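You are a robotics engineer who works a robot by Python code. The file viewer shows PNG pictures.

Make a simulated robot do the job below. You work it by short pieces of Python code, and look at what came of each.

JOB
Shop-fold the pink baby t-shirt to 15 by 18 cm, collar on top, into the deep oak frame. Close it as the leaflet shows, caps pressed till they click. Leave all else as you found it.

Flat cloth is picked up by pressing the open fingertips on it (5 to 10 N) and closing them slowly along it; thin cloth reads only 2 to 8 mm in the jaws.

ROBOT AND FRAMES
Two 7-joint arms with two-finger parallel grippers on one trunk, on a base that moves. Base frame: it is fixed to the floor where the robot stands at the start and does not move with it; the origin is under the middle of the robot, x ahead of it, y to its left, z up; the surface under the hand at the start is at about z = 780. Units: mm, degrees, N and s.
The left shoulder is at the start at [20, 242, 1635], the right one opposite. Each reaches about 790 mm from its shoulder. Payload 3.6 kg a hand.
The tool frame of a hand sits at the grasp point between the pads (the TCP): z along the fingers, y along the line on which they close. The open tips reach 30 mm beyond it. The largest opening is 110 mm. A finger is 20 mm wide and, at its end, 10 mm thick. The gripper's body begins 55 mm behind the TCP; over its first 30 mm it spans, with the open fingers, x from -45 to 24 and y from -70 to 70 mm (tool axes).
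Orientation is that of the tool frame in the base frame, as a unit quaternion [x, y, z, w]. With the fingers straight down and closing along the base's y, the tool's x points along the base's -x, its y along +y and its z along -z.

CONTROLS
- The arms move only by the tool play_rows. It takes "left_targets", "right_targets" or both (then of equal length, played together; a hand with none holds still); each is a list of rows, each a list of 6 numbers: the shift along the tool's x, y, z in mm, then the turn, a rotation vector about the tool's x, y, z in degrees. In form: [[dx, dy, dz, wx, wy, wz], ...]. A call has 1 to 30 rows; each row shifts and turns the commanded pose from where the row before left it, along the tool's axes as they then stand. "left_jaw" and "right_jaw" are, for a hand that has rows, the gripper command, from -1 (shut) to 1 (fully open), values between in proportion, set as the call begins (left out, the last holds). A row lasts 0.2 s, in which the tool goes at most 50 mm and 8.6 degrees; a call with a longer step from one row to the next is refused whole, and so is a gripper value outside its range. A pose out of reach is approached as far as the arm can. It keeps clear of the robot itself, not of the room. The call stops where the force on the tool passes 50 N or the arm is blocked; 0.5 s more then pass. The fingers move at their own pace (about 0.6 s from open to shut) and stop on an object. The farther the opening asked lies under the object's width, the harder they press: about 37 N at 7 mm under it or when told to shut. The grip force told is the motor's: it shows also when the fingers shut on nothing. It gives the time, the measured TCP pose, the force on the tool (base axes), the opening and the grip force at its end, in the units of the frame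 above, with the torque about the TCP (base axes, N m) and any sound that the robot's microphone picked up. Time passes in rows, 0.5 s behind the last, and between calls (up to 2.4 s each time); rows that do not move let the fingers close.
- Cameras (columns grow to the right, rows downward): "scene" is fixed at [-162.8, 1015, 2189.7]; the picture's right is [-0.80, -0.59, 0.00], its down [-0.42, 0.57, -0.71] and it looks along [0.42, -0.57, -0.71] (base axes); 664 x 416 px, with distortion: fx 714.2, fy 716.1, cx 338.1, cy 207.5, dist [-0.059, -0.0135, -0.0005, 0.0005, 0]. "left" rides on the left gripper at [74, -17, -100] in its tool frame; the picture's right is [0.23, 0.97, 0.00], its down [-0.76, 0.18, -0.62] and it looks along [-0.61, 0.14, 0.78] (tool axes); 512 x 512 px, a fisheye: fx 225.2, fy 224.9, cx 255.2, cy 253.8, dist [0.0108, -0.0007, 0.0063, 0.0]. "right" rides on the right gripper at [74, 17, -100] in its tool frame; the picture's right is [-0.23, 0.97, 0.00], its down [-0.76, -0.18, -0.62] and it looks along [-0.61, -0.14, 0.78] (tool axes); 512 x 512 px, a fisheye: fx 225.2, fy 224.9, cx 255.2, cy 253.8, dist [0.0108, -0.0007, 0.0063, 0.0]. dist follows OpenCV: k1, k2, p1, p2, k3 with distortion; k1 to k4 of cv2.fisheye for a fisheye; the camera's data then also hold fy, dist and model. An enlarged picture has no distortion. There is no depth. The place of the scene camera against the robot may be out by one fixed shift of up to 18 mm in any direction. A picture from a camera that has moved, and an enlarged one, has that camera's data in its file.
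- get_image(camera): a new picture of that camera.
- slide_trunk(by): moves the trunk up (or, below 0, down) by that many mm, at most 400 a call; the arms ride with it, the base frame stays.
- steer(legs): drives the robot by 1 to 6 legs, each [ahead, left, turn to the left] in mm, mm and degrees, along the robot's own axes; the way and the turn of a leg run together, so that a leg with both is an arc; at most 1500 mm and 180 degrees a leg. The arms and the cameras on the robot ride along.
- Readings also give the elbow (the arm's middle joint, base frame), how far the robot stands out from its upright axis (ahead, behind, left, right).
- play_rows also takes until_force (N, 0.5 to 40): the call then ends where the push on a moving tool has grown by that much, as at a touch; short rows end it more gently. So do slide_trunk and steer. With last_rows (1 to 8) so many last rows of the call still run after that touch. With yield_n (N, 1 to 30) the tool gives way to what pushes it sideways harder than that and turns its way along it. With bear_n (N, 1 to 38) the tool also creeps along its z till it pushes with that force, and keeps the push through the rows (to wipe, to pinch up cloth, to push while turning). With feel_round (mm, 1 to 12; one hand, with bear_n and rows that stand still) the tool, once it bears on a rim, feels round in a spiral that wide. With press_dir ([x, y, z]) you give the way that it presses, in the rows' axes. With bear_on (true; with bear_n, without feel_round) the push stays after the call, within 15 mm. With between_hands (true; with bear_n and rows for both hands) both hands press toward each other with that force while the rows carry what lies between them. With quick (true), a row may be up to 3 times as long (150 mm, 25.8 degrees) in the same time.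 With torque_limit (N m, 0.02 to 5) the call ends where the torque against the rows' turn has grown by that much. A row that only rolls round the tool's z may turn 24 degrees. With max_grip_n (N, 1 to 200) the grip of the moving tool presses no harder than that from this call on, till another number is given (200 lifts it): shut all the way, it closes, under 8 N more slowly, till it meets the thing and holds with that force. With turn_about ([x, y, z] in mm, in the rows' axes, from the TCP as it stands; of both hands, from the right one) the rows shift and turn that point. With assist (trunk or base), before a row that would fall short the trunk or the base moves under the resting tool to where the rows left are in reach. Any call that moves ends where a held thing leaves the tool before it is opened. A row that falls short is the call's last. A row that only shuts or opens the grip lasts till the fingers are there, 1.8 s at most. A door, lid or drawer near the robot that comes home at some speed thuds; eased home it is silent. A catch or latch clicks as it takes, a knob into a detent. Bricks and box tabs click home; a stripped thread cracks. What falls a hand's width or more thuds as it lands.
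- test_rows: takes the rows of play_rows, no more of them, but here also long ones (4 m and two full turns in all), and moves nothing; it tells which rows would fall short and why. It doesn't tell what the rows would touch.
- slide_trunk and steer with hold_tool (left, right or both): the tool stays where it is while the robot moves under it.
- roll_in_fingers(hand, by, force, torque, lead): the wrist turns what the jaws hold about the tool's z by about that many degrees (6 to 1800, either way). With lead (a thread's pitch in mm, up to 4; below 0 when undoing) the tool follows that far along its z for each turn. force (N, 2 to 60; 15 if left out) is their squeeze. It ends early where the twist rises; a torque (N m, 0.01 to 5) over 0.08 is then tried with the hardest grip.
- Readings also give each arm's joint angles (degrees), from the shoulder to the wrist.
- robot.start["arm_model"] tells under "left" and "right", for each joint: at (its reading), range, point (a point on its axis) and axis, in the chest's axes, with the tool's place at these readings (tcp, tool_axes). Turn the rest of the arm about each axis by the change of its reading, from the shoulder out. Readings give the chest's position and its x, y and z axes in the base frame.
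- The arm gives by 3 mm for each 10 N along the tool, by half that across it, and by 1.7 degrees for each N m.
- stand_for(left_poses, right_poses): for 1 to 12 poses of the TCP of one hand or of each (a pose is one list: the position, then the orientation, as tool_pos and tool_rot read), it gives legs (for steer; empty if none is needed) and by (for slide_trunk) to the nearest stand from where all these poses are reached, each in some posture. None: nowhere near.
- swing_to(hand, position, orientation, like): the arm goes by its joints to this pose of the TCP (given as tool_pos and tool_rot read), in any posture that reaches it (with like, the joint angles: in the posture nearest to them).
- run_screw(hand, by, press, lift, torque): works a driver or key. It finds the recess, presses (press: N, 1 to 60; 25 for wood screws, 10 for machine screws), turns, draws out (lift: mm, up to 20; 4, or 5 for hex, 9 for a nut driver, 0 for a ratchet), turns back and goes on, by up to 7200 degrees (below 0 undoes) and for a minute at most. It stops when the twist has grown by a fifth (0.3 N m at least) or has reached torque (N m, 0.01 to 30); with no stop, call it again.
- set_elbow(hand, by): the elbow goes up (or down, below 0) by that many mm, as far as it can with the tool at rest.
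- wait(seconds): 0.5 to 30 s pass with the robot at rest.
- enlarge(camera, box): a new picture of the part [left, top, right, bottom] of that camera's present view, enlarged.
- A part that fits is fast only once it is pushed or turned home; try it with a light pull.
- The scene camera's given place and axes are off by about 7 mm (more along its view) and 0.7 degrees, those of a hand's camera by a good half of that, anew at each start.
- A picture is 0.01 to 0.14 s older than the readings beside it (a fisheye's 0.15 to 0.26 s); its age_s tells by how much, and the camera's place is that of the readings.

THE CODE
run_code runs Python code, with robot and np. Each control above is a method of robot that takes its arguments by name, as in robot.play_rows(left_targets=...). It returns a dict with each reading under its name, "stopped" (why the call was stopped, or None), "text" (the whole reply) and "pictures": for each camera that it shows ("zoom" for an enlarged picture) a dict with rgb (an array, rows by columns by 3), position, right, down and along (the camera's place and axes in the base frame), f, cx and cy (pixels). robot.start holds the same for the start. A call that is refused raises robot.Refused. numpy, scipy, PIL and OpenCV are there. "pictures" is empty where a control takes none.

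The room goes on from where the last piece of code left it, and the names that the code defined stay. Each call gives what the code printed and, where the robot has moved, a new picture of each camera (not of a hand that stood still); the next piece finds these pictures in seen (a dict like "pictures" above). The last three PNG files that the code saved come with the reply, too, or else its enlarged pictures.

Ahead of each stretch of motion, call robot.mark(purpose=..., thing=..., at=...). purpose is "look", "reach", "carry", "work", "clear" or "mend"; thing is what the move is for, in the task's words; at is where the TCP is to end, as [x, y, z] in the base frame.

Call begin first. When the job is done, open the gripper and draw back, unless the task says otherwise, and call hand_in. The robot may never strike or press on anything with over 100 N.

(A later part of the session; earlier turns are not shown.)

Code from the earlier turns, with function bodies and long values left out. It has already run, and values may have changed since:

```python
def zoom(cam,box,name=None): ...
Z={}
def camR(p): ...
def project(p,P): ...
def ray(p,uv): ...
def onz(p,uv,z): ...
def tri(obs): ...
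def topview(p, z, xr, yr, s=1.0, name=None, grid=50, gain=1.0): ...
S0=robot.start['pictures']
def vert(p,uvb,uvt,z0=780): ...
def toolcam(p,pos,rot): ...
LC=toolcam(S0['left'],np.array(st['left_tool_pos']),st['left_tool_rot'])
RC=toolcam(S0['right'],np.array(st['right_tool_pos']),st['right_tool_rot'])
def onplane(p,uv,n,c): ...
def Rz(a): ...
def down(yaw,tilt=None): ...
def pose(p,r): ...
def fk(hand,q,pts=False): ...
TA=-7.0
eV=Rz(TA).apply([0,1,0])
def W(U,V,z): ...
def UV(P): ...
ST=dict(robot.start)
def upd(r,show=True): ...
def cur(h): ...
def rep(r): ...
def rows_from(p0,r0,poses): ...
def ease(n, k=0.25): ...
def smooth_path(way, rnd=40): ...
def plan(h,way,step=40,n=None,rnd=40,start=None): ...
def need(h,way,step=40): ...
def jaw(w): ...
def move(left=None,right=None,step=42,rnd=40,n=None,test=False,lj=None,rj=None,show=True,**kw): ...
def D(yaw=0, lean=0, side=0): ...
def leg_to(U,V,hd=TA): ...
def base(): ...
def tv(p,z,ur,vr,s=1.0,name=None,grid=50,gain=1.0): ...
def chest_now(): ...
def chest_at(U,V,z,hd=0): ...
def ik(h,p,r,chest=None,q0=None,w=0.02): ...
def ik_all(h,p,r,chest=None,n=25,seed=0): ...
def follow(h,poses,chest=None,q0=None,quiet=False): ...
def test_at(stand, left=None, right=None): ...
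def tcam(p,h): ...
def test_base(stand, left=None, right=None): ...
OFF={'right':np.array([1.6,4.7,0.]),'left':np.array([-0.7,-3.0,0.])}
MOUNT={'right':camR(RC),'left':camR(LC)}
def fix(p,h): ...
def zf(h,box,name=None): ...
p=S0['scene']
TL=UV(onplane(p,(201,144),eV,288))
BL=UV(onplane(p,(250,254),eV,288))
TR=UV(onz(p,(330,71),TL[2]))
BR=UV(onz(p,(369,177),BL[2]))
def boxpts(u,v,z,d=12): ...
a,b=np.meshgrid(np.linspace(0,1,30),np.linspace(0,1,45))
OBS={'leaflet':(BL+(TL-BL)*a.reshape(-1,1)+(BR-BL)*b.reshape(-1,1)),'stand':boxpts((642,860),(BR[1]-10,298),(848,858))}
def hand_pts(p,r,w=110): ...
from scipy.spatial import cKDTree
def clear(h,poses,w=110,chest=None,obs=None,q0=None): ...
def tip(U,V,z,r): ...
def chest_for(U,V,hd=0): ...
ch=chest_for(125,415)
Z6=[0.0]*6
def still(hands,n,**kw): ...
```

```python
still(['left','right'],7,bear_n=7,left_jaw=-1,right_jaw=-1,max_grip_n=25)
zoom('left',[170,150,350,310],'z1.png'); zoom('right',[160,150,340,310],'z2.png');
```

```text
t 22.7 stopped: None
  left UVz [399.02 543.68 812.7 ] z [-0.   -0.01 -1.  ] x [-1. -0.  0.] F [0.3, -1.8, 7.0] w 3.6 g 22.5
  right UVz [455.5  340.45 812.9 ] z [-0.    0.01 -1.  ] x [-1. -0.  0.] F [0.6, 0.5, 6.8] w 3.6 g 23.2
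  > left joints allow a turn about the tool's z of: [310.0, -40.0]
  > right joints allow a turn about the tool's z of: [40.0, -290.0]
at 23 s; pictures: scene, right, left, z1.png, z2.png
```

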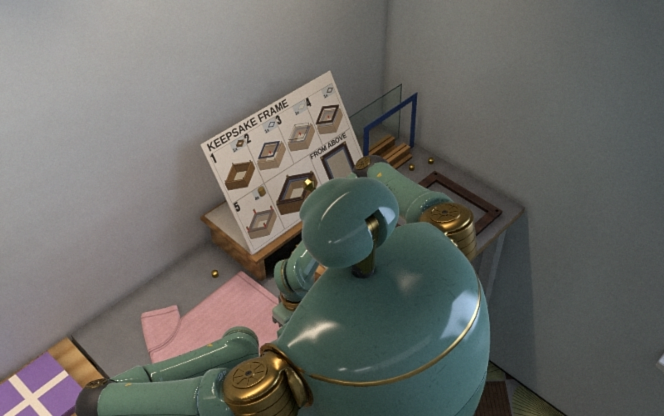

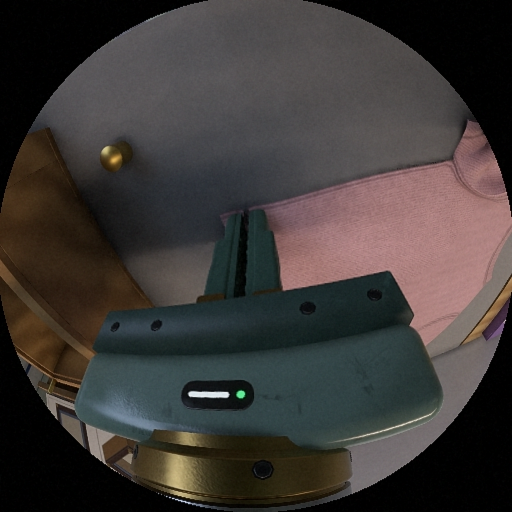

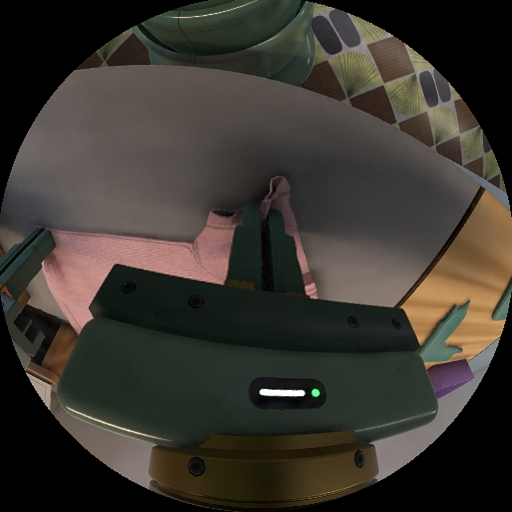

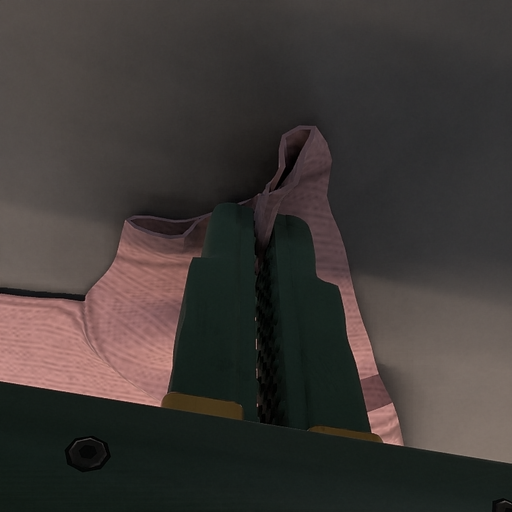

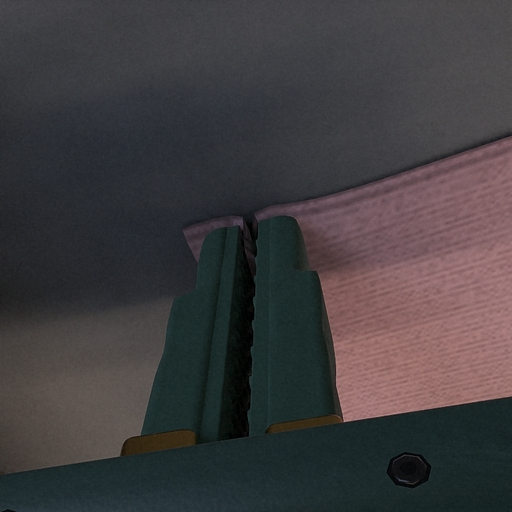

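```python
def sc(name,ur=(380,860),vr=(240,740),z=784,s=1.6):
    p=zoom('scene',[110,255,340,416]); tv(p,z,ur,vr,s,name,gain=1.2); return p
sc('z1.png')
tv(fix(seen['right'],'right'),784,(380,760),(240,740),1.6,'z2.png',gain=1.3)
tv(fix(seen['left'],'left'),784,(340,720),(240,740),1.6,'z3.png',gain=1.3);
```

```text
at 23 s; pictures: z1.png, z2.png, z3.png
```

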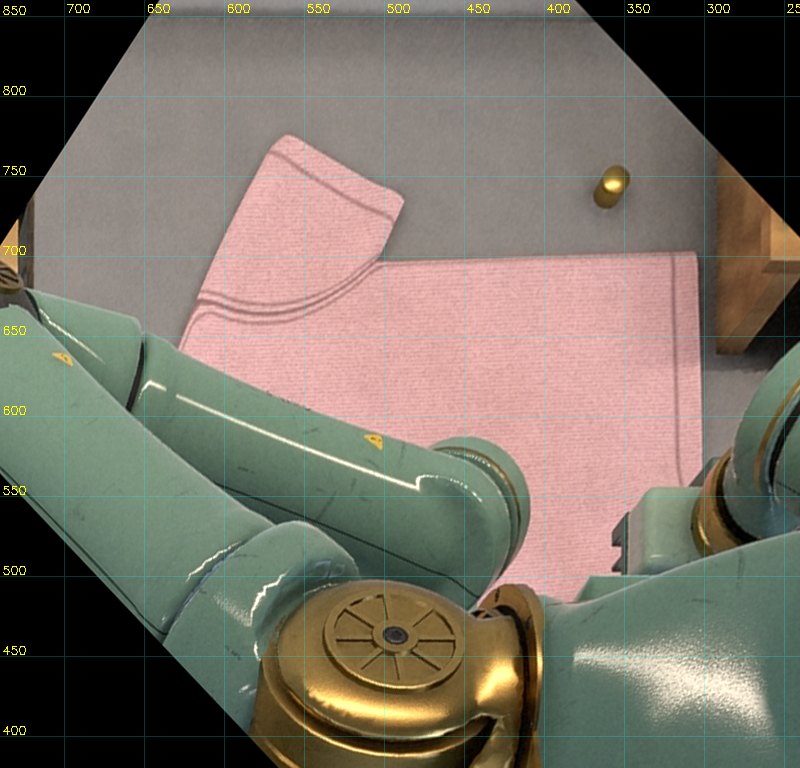

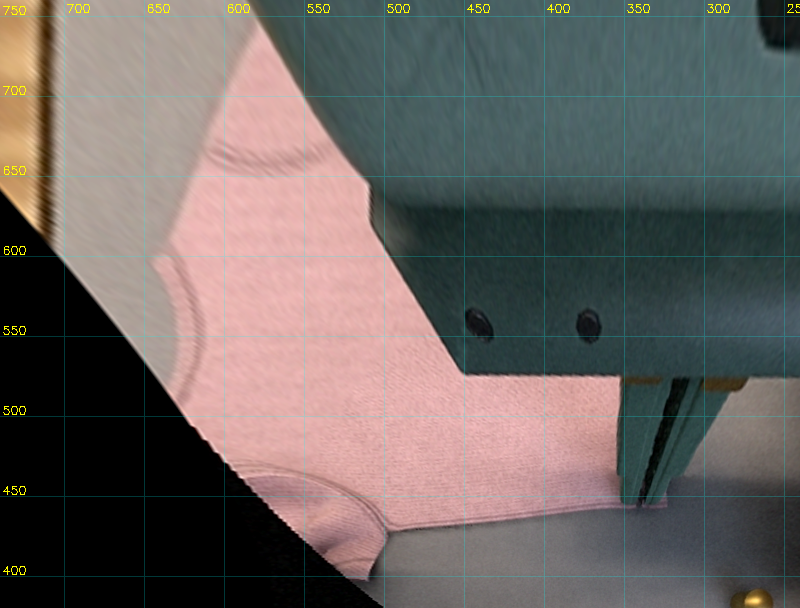

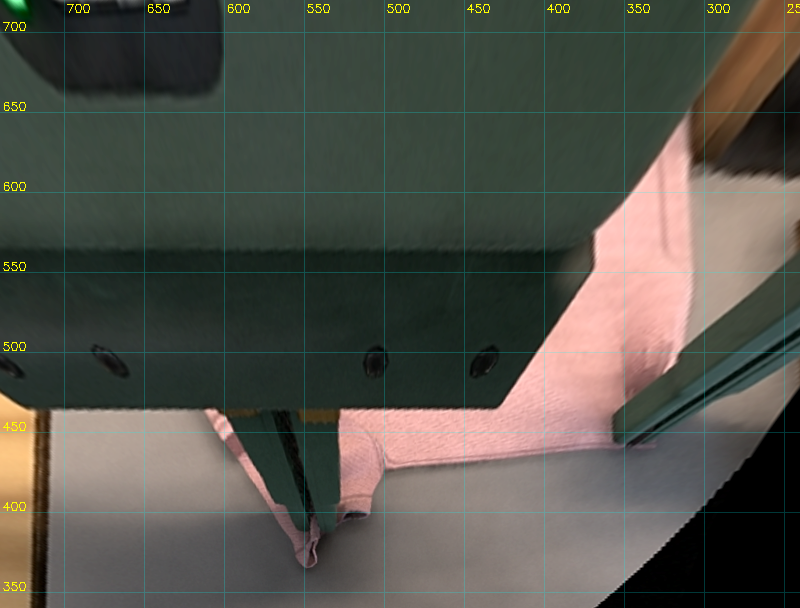

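```python
robot.mark(purpose="work",thing="pink baby t-shirt: fold the near side in",at=list(W(580,544,830)))
move(left=[tip(412,544,825,D(0,-6)),tip(445,544,862,D(0,-14)),tip(490,544,872,D(0,-22))],
     right=[tip(459,340,800,D(0,-6)),tip(472,340,817,D(0,-14)),tip(492,340,822,D(0,-22))],step=22,rnd=15)
sc('z1.png');
```

```text
t 25.2 stopped: None
  left UVz [501.46 543.87 897.6 ] z [-0.37  0.   -0.93] x [-0.93 -0.    0.37] F [-0.3, -1.3, -0.2] w 3.6 g 23.0
  right UVz [503.15 339.75 847.4 ] z [-0.37 -0.   -0.93] x [-0.93  0.    0.37] F [0.4, 1.0, 0.0] w 3.6 g 23.2
  > left joints allow a turn about the tool's z of: [310.0, -100.0]
  > right joints allow a turn about the tool's z of: [100.0, -310.0]
at 25 s; pictures: scene, right, left, z1.png
```

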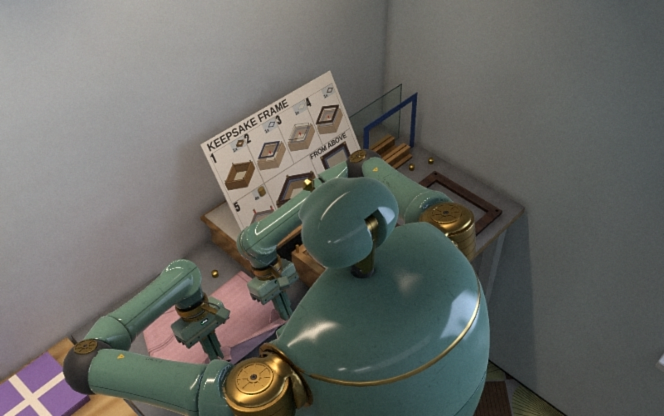

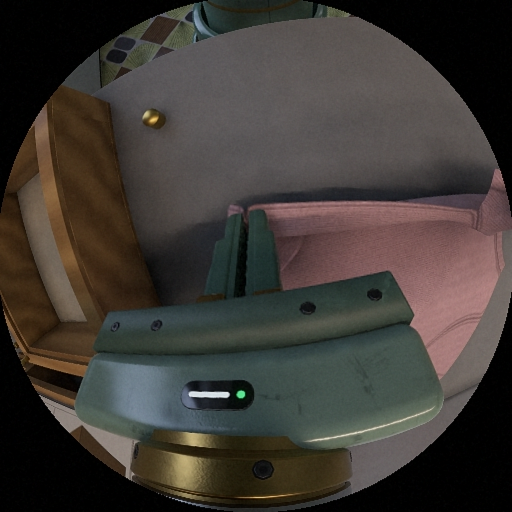

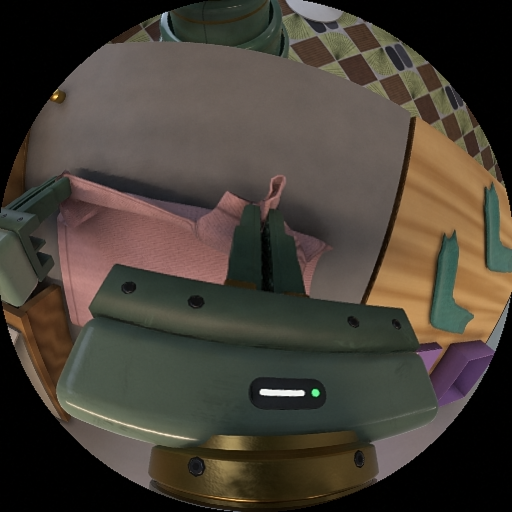

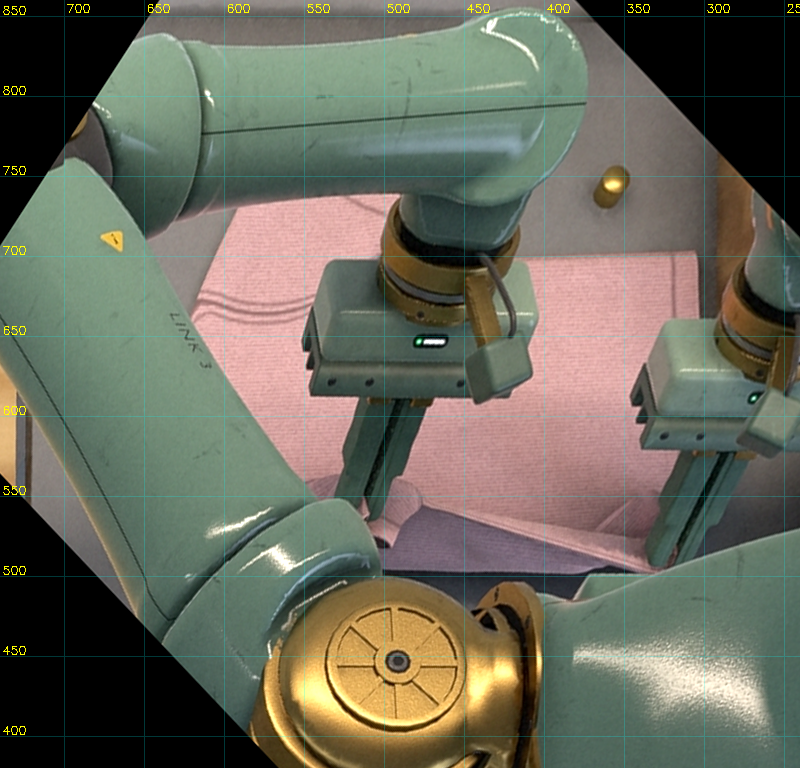

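```python
zoom('scene',[170,270,310,380],'z1.png'); zoom('left',[40,140,230,290],'z2.png'); zoom('right',[330,130,510,310],'z3.png');
```

```text
at 25 s; pictures: z1.png, z2.png, z3.png
```

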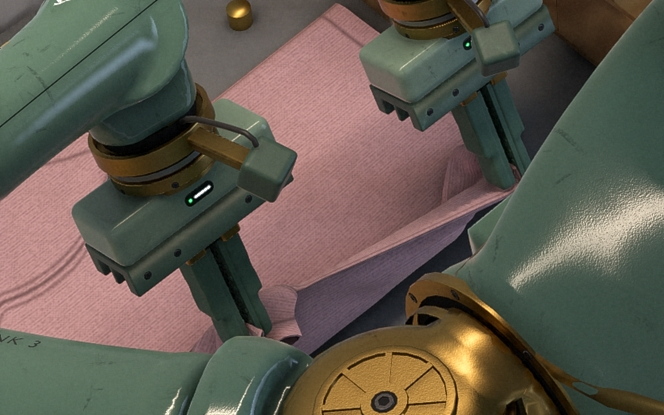

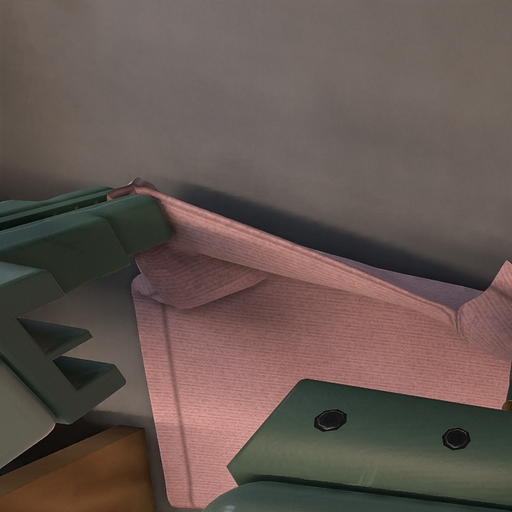

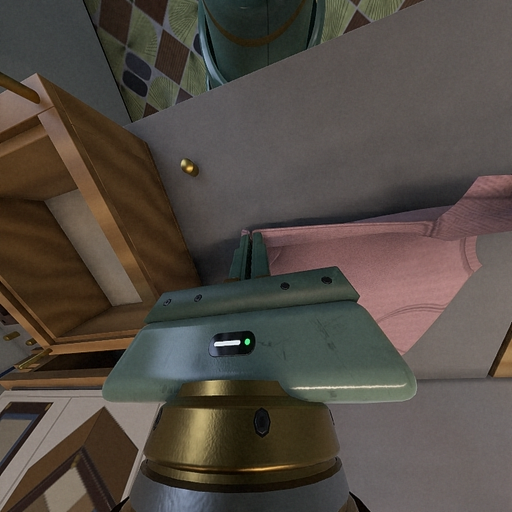

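```python
lw=[tip(535,544,855,D(0,-32)),tip(565,544,825,D(0,-40)),tip(574,544,803,D(0,-44))]
rw=[tip(510,340,818,D(0,-30)),tip(522,340,810,D(0,-36)),tip(527,340,801,D(0,-39))]
t=move(left=lw,right=rw,test=True,step=22)
clear('right',rw[-1:],30)
if 'every row' in t['text']: move(left=lw,right=rw,step=22,rnd=15)
sc('z1.png');
```

```text
8 rows: every row is in reach
[546. 340. 824.] e0 [  79.   10. -103.   60.  148. -112.   84.] elb [ 487.  145. 1091.] leaflet h37 a33 stand h10 a24 Vmin 90 bodyz 839
t 27.4 stopped: None
  left UVz [594.22 544.07 824.4 ] z [-0.7   0.   -0.72] x [-0.72  0.    0.7 ] F [-0.3, -1.9, 1.5] w 3.6 g 23.4
  right UVz [546.14 339.99 824.1 ] z [-0.63  0.01 -0.78] x [-0.78  0.    0.63] F [0.4, 1.8, 0.2] w 3.6 g 22.8
  > left joints allow a turn about the tool's z of: [270.0, -100.0]
  > right joints allow a turn about the tool's z of: [100.0, -290.0]
at 27 s; pictures: scene, right, left, z1.png
```

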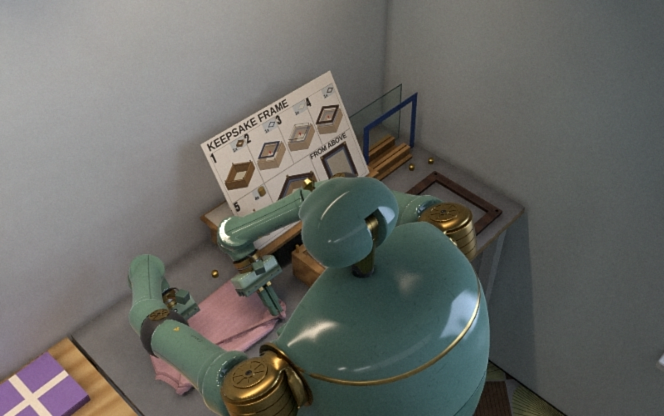

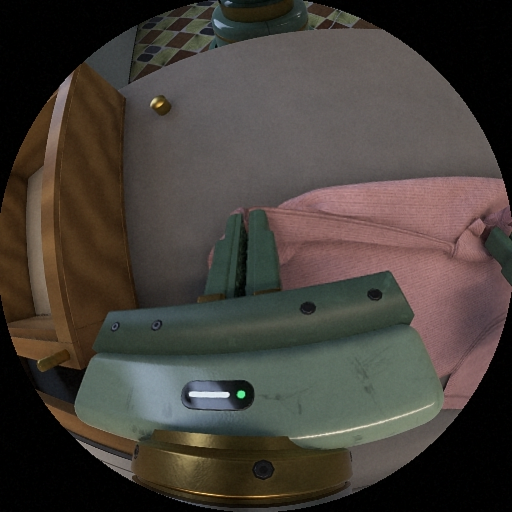

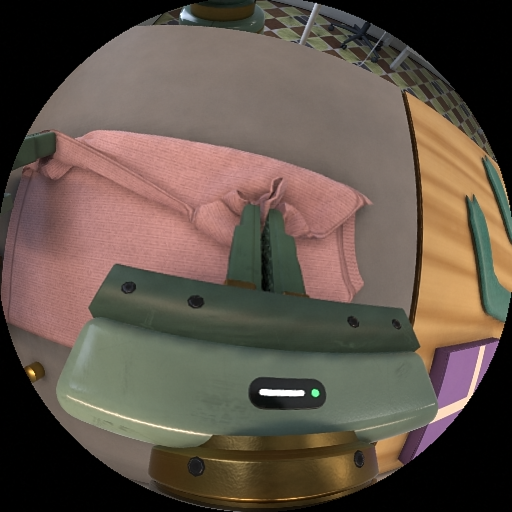

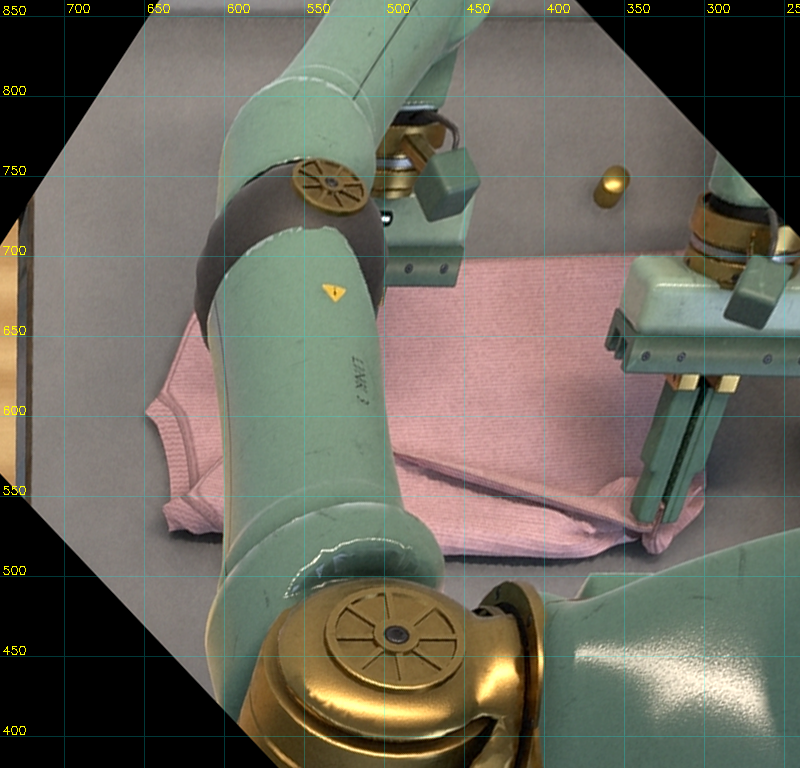

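```python
tv(fix(seen['left'],'left'),788,(440,720),(270,690),2.2,'z1.png',gain=1.2,grid=25)
zoom('scene',[225,290,305,355],'z2.png'); zoom('left',[0,100,130,230],'z3.png');
```

```text
at 27 s; pictures: z1.png, z2.png, z3.png
```

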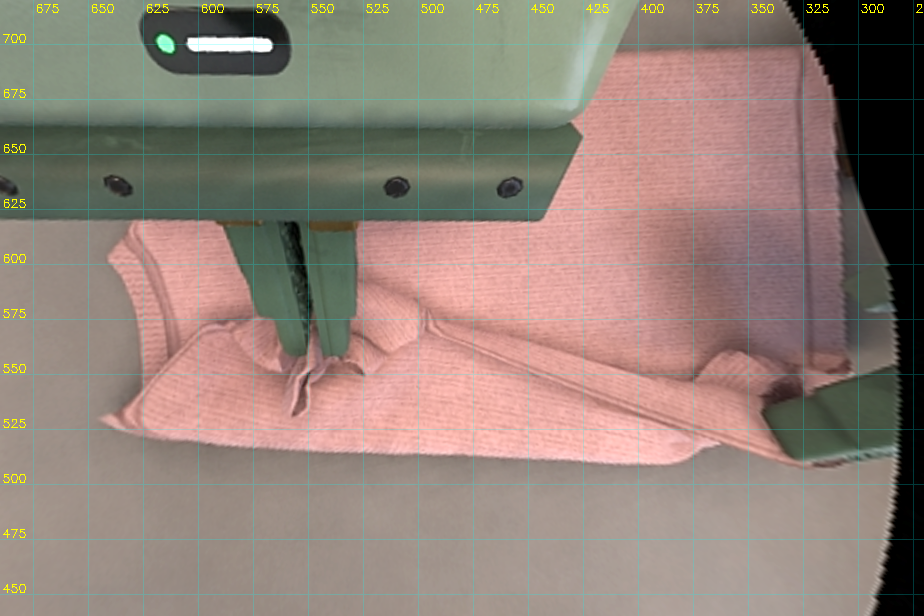

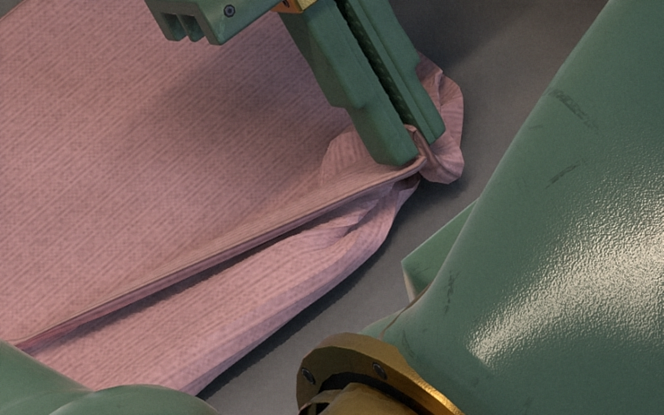

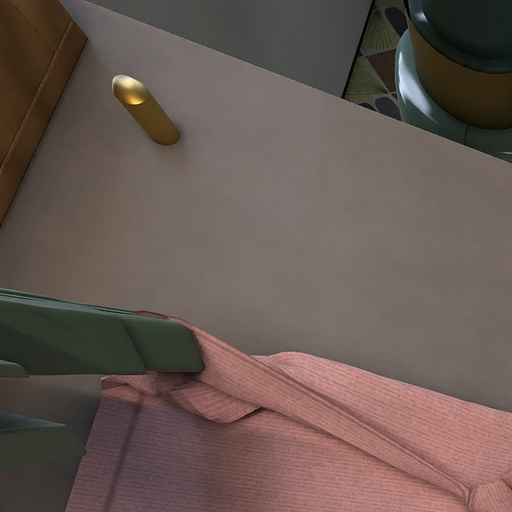

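```python
robot.mark(purpose="clear",thing="pink baby t-shirt (hem corner)",at=list(W(585,355,905)))
still(['right'],2,right_jaw=jaw(34))
rw=[tip(550,340,815,D(0,-33)),tip(575,345,850,D(-10,-15)),tip(585,355,875,D(-35,0))]
clear('right',rw,34)
move(right=rw,step=35,rnd=15)
tv(zf('left',[60,100,400,330]),788,(440,720),(270,690),2.2,'z1.png',gain=1.2,grid=25)
tv(fix(robot.get_image(camera='left')['pictures']['left'],'left'),788,(440,720),(270,690),2.2,'z1.png',gain=1.2,grid=25)
zoom('scene',[195,275,315,375],'z2.png');
```

```text
t 28.2 stopped: None
  left UVz [594.48 544.41 824.6 ] z [-0.7   0.   -0.72] x [-0.72 -0.    0.7 ] F [0.3, -0.3, 1.2] w 3.6 g 22.9
  right UVz [545.68 339.63 823.7 ] z [-0.63  0.   -0.77] x [-0.77  0.    0.63] F [0.0, 0.2, -0.2] w 33.6 g 0.0
  > right joints allow a turn about the tool's z of: [100.0, -290.0]
[566. 340. 840.] e0 [  83.   11. -105.   63.  145. -107.   83.] elb [ 494.  139. 1111.] leaflet h36 a39 stand h9 a39 Vmin 84 bodyz 862
[583. 344. 879.] e0 [  90.   19. -103.   84.  126.  -92.  100.] elb [ 494.   95. 1148.] leaflet h70 a80 stand h58 a89 Vmin 40 bodyz 920
[585. 355. 905.] e0 [  97.   20. -108.   96.  112.  -86.  137.] elb [ 497.   94. 1184.] leaflet h104 a119 stand h72 a128 Vmin 39 bodyz 960
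t 30.9 stopped: None
  left UVz [594.41 544.2  824.6 ] z [-0.7   0.   -0.72] x [-0.72 -0.    0.7 ] F [0.5, -0.2, 1.3] w 3.6 g 22.6
  right UVz [585.14 355.46 904.9 ] z [ 0. -0. -1.] x [-0.82  0.57 -0.  ] F [-0.3, -0.2, -0.4] w 33.6 g 0.2
  > right joints allow a turn about the tool's z of: [60.0, -320.0]
at 31 s; pictures: scene, right, z1.png, z2.png
```

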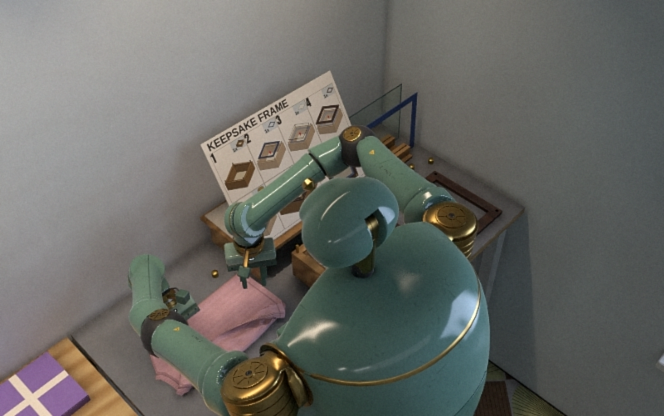

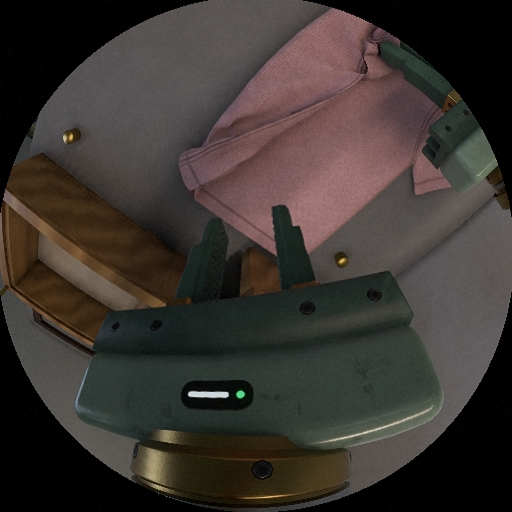

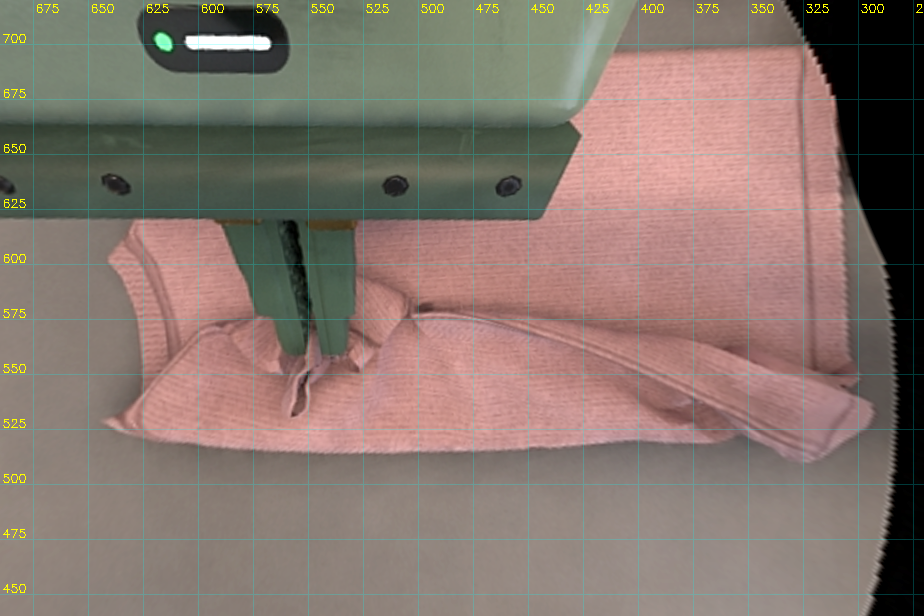

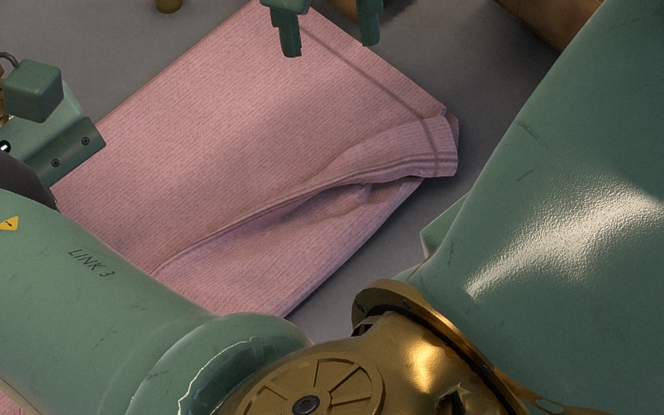

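```python
robot.mark(purpose="mend",thing="pink baby t-shirt: open the too deep near fold",at=list(W(395,544,825)))
lw=[tip(540,544,850,D(0,-32)),tip(485,544,878,D(0,-20)),tip(435,544,858,D(0,-10)),tip(402,544,815,D(0,-2)),tip(397,544,792,D(0,0))]
rw=[tip(520,345,875,D(30,0)),tip(460,338,860,D(90,0))]
t=move(left=lw,right=rw,test=True,step=40)
if 'every row' in t['text']: move(left=lw,right=rw,step=42,rnd=20,rj=28)
sc('z1.png');
```

```text
22 rows: every row is in reach
t 35.6 stopped: None
  left UVz [397.18 544.66 821.5 ] z [ 0.   -0.01 -1.  ] x [-1. -0. -0.] F [0.5, -0.2, -0.1] w 3.6 g 23.0
  right UVz [459.69 338.34 889.9 ] z [-0.  0. -1.] x [-0.01 -1.   -0.  ] F [-0.2, 0.1, 0.0] w 27.6 g 0.0
  > left joints allow a turn about the tool's z of: [310.0, -40.0]
  > right joints allow a turn about the tool's z of: [130.0, -210.0]
at 36 s; pictures: scene, right, left, z1.png
```

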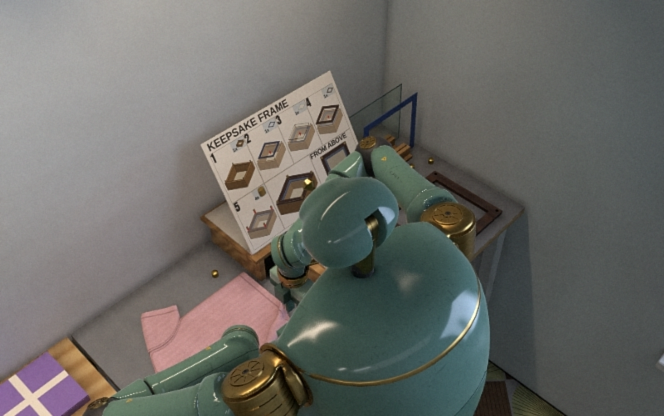

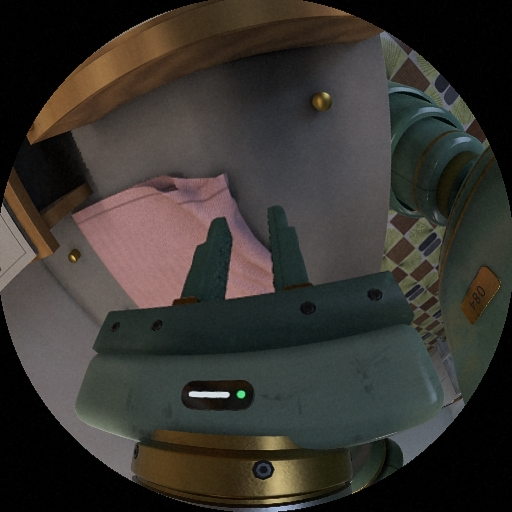

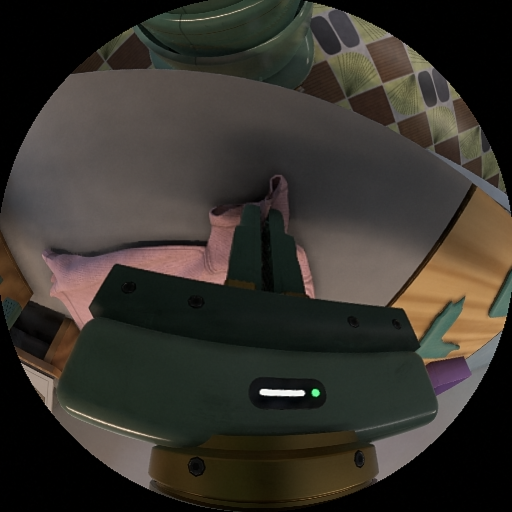

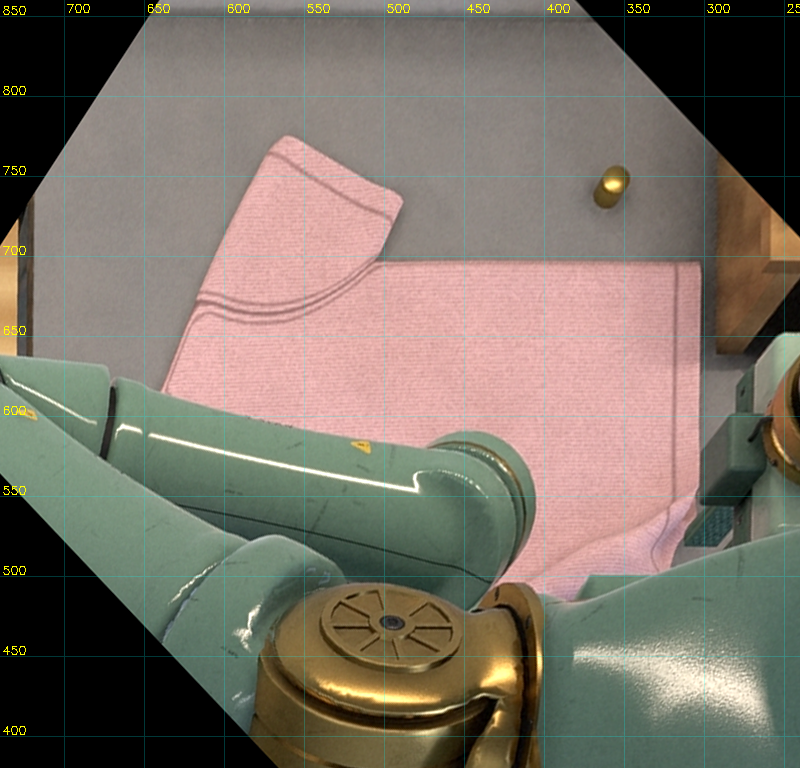

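```python
p=zf('right',[110,140,310,310],'z1.png')
tv(fix(seen['right'],'right'),785,(380,720),(260,520),2.5,'z2.png',gain=1.2,grid=25)
zoom('left',[20,210,160,330],'z3.png');
```

```text
at 36 s; pictures: z1.png, z2.png, z3.png
```

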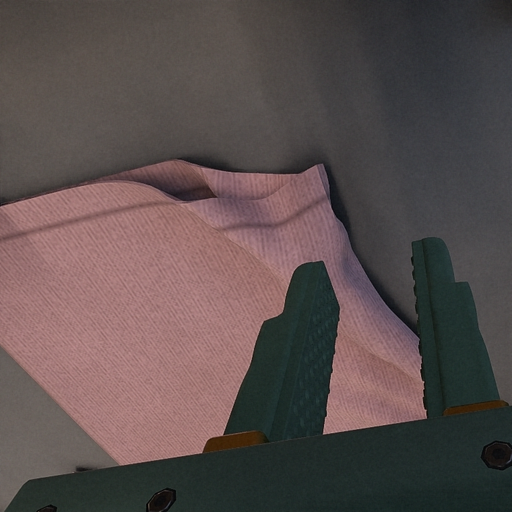

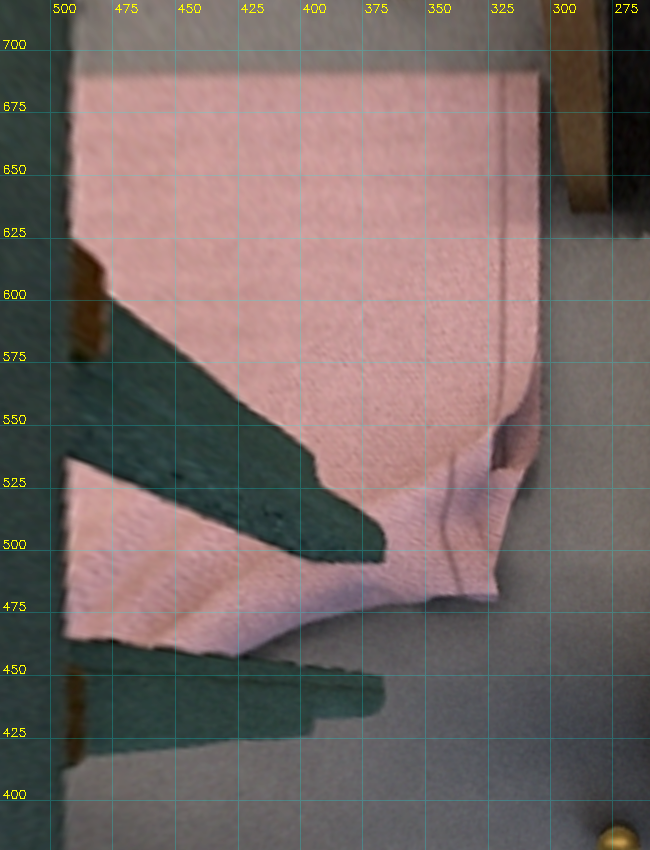

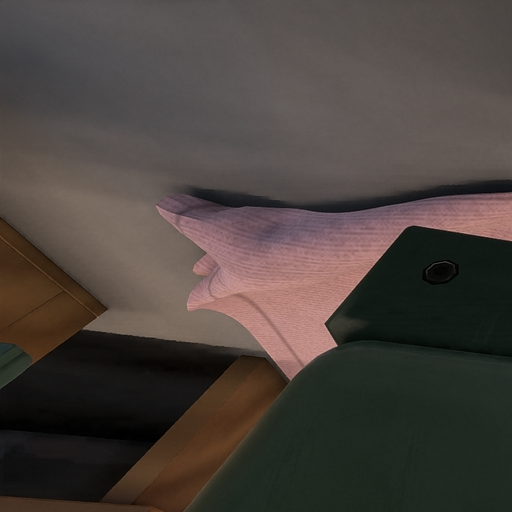

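```python
pl_=zf('left',[20,210,160,330])
for a,b in [((322,163),(157,205)),((178,159),(193,270)),((125,181),(188,308))]:
    X,e=tri([(p,a),(pl_,b)]); print(UV(X),e)
print([UV(onz(pl_,q,786)) for q in [(225,207),(330,212),(420,200),(510,193)]])
print([UV(onz(p,q,786)) for q in [(330,205),(355,255),(385,305),(415,335)]])
```

```text
[480.29 321.36 788.21] [1.5, 1.5]
[538.55 304.63 782.76] [2.2, 2.2]
[557.24 304.37 795.17] [3.5, 3.5]
[array([478.89, 347.14, 786.  ]), array([471.18, 392.15, 786.  ]), array([454.4 , 433.15, 786.  ]), array([441.24, 471.98, 786.  ])]
[array([481.85, 340.09, 786.  ]), array([477.71, 367.47, 786.  ]), array([470.31, 399.93, 786.  ]), array([458.73, 423.65, 786.  ])]
at 36 s; pictures: 100_zoom.png
```

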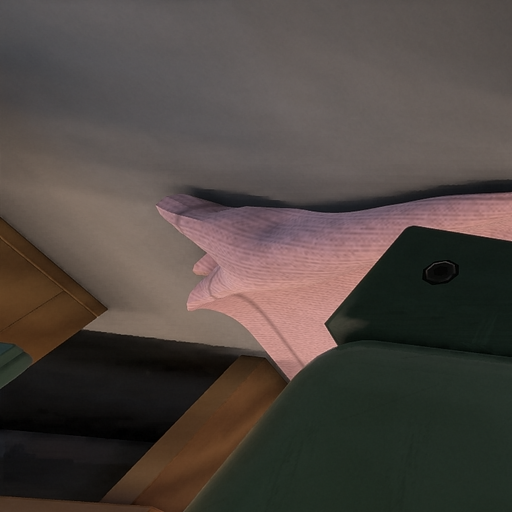

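```python
robot.mark(purpose="mend",thing="pink baby t-shirt: pinch hem corner and cuff across the edge",at=list(W(492,338,813)))
still(['left'],2,left_jaw=jaw(28))
lw=[tip(397,544,825,D(-5,0)),tip(394,546,835,D(-90,0))]
rw=[tip(488,338,830,D(90,0)),tip(492,338,792,D(90,0))]
t=move(left=lw,right=rw,test=True,step=45)
if 'every row' in t['text']: move(left=lw,right=rw,step=45,rnd=15)
Z['cuffl']=zf('left',[150,110,370,320],'z1.png'); tv(Z['cuffl'],785,(330,520),(460,640),3,'z2.png',grid=20,gain=1.3); zoom('right',[150,130,350,310],'z3.png');
```

```text
t 36.3 stopped: None
  left UVz [397.34 544.18 821.8 ] z [ 0.   -0.01 -1.  ] x [-1. -0. -0.] F [0.4, 0.1, -0.1] w 27.6 g 0.0
  right UVz [459.8  338.26 889.9 ] z [-0.  0. -1.] x [-0.01 -1.   -0.  ] F [-0.2, 0.1, 0.1] w 27.6 g 0.1
  > left joints allow a turn about the tool's z of: [310.0, -40.0]
15 rows: every row is in reach
t 39.8 stopped: None
  left UVz [394.18 546.11 865.  ] z [-0.  0. -1.] x [0. 1. 0.] F [0.4, 0.0, 0.5] w 27.6 g 0.1
  right UVz [492.21 337.7  822.5 ] z [-0.  0. -1.] x [ 0. -1. -0.] F [-0.1, 0.1, -0.1] w 27.6 g 0.0
  > left joints allow a turn about the tool's z of: [210.0, -120.0]
  > right joints allow a turn about the tool's z of: [140.0, -200.0]
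at 40 s; pictures: scene, right, left, z1.png, z2.png, z3.png
```

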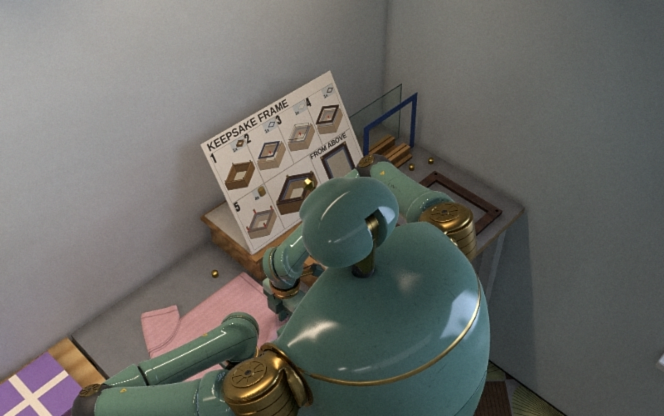

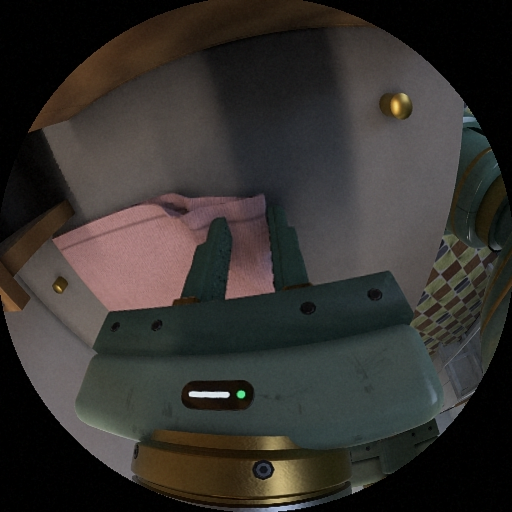

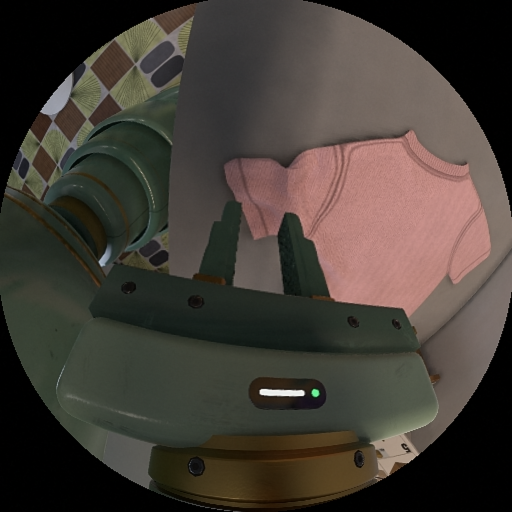

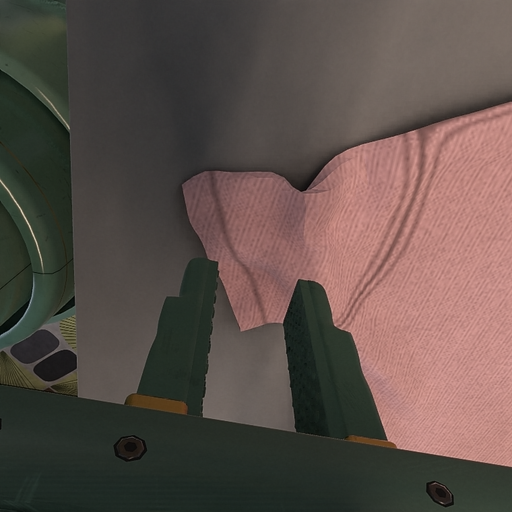

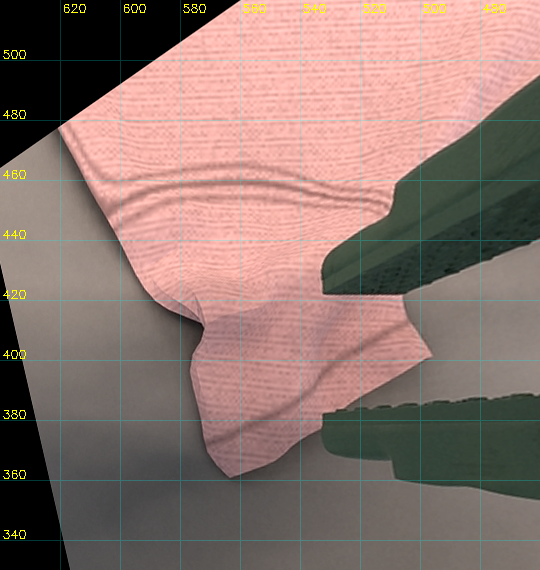

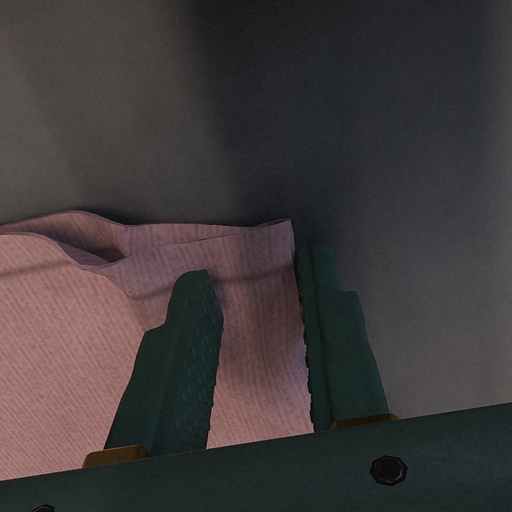

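```python
move(left=[tip(389,545,790,D(-90,0))],right=[tip(496,338,790,D(90,0))],step=25,rj=22,show=False)
still(['left','right'],5,bear_n=7)
still(['left','right'],6,bear_n=7,left_jaw=-1,right_jaw=-1,max_grip_n=25)
zoom('left',[170,130,370,310],'z1.png'); zoom('right',[150,130,350,310],'z2.png');
```

```text
t 42.1 stopped: None
  left UVz [388.62 544.62 812.8 ] z [ 0.01  0.   -1.  ] x [0. 1. 0.] F [0.1, 0.9, 7.7] w 27.6 g 0.4
  right UVz [495.88 339.06 813.8 ] z [ 0.01 -0.   -1.  ] x [ 0. -1.  0.] F [-0.8, -0.9, 6.7] w 21.6 g 0.0
  > left joints allow a turn about the tool's z of: [230.0, -130.0]
  > right joints allow a turn about the tool's z of: [140.0, -190.0]
t 44.6 stopped: None
  left UVz [388.47 544.2  812.7 ] z [ 0.  0. -1.] x [0. 1. 0.] F [-0.6, 0.9, 7.2] w 3.1 g 24.4
  right UVz [495.7  338.84 814.3 ] z [ 0.01 -0.   -1.  ] x [ 0. -1.  0.] F [-0.8, -1.3, 6.8] w 3.6 g 22.6
  > left joints allow a turn about the tool's z of: [230.0, -130.0]
  > right joints allow a turn about the tool's z of: [140.0, -190.0]
at 45 s; pictures: scene, right, left, z1.png, z2.png
```

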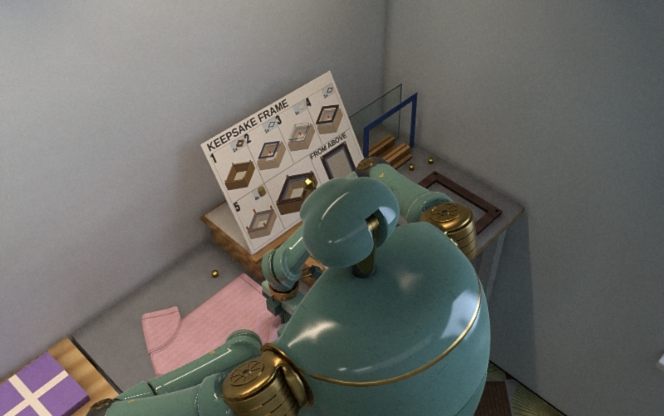

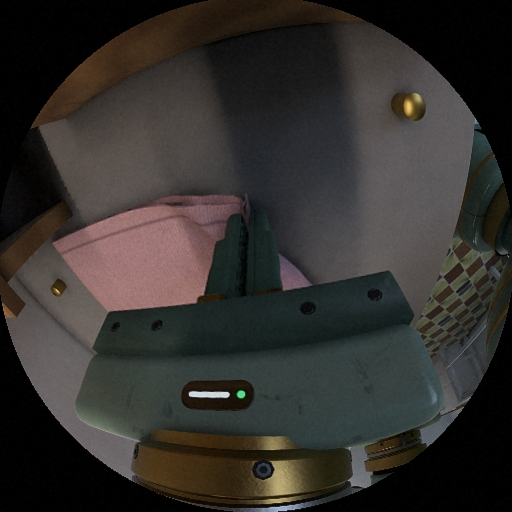

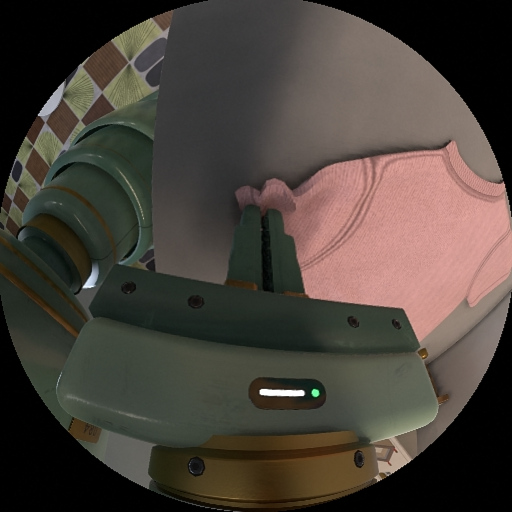

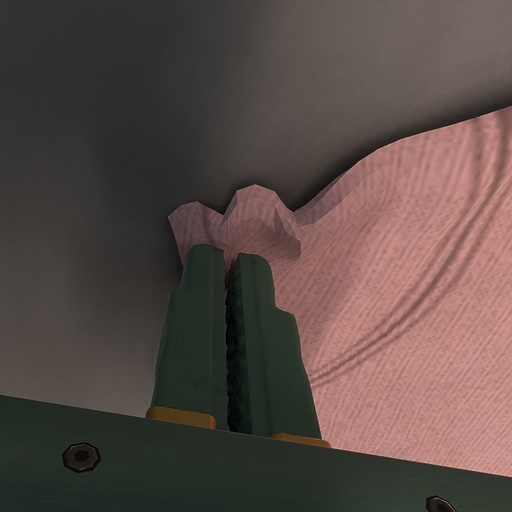

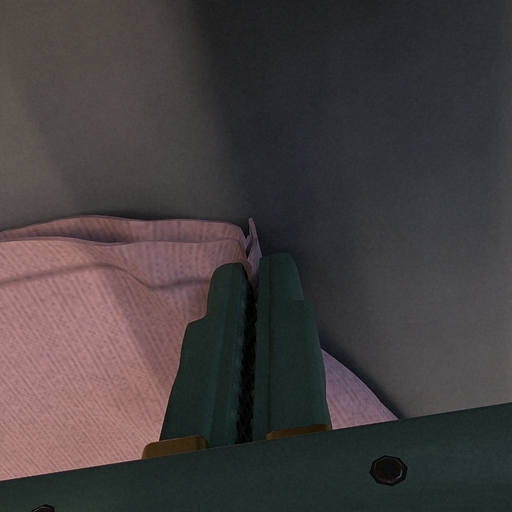

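```python
move(left=[tip(388,545,792,D(-90,0)),tip(386,545,800,D(-90,0))],right=[tip(494,338,792,D(90,0)),tip(452,326,798,D(90,0))],step=18,rnd=8)
sc('z1.png')
tv(fix(seen['right'],'right'),785,(380,720),(260,520),2.2,'z2.png',gain=1.2,grid=25)
tv(fix(seen['left'],'left'),785,(340,800),(420,700),2,'z3.png',gain=1.2,grid=25);
```

```text
t 45.9 stopped: None
  left UVz [386.15 545.93 828.2 ] z [-0.  0. -1.] x [-0.01  1.    0.  ] F [0.6, -0.2, 0.3] w 3.1 g 23.7
  right UVz [451.95 325.91 825.4 ] z [-0.  0. -1.] x [ 0. -1. -0.] F [0.2, 0.1, 0.0] w 3.6 g 22.6
  > left joints allow a turn about the tool's z of: [220.0, -130.0]
  > right joints allow a turn about the tool's z of: [130.0, -200.0]
at 46 s; pictures: scene, right, left, z1.png, z2.png, z3.png
```

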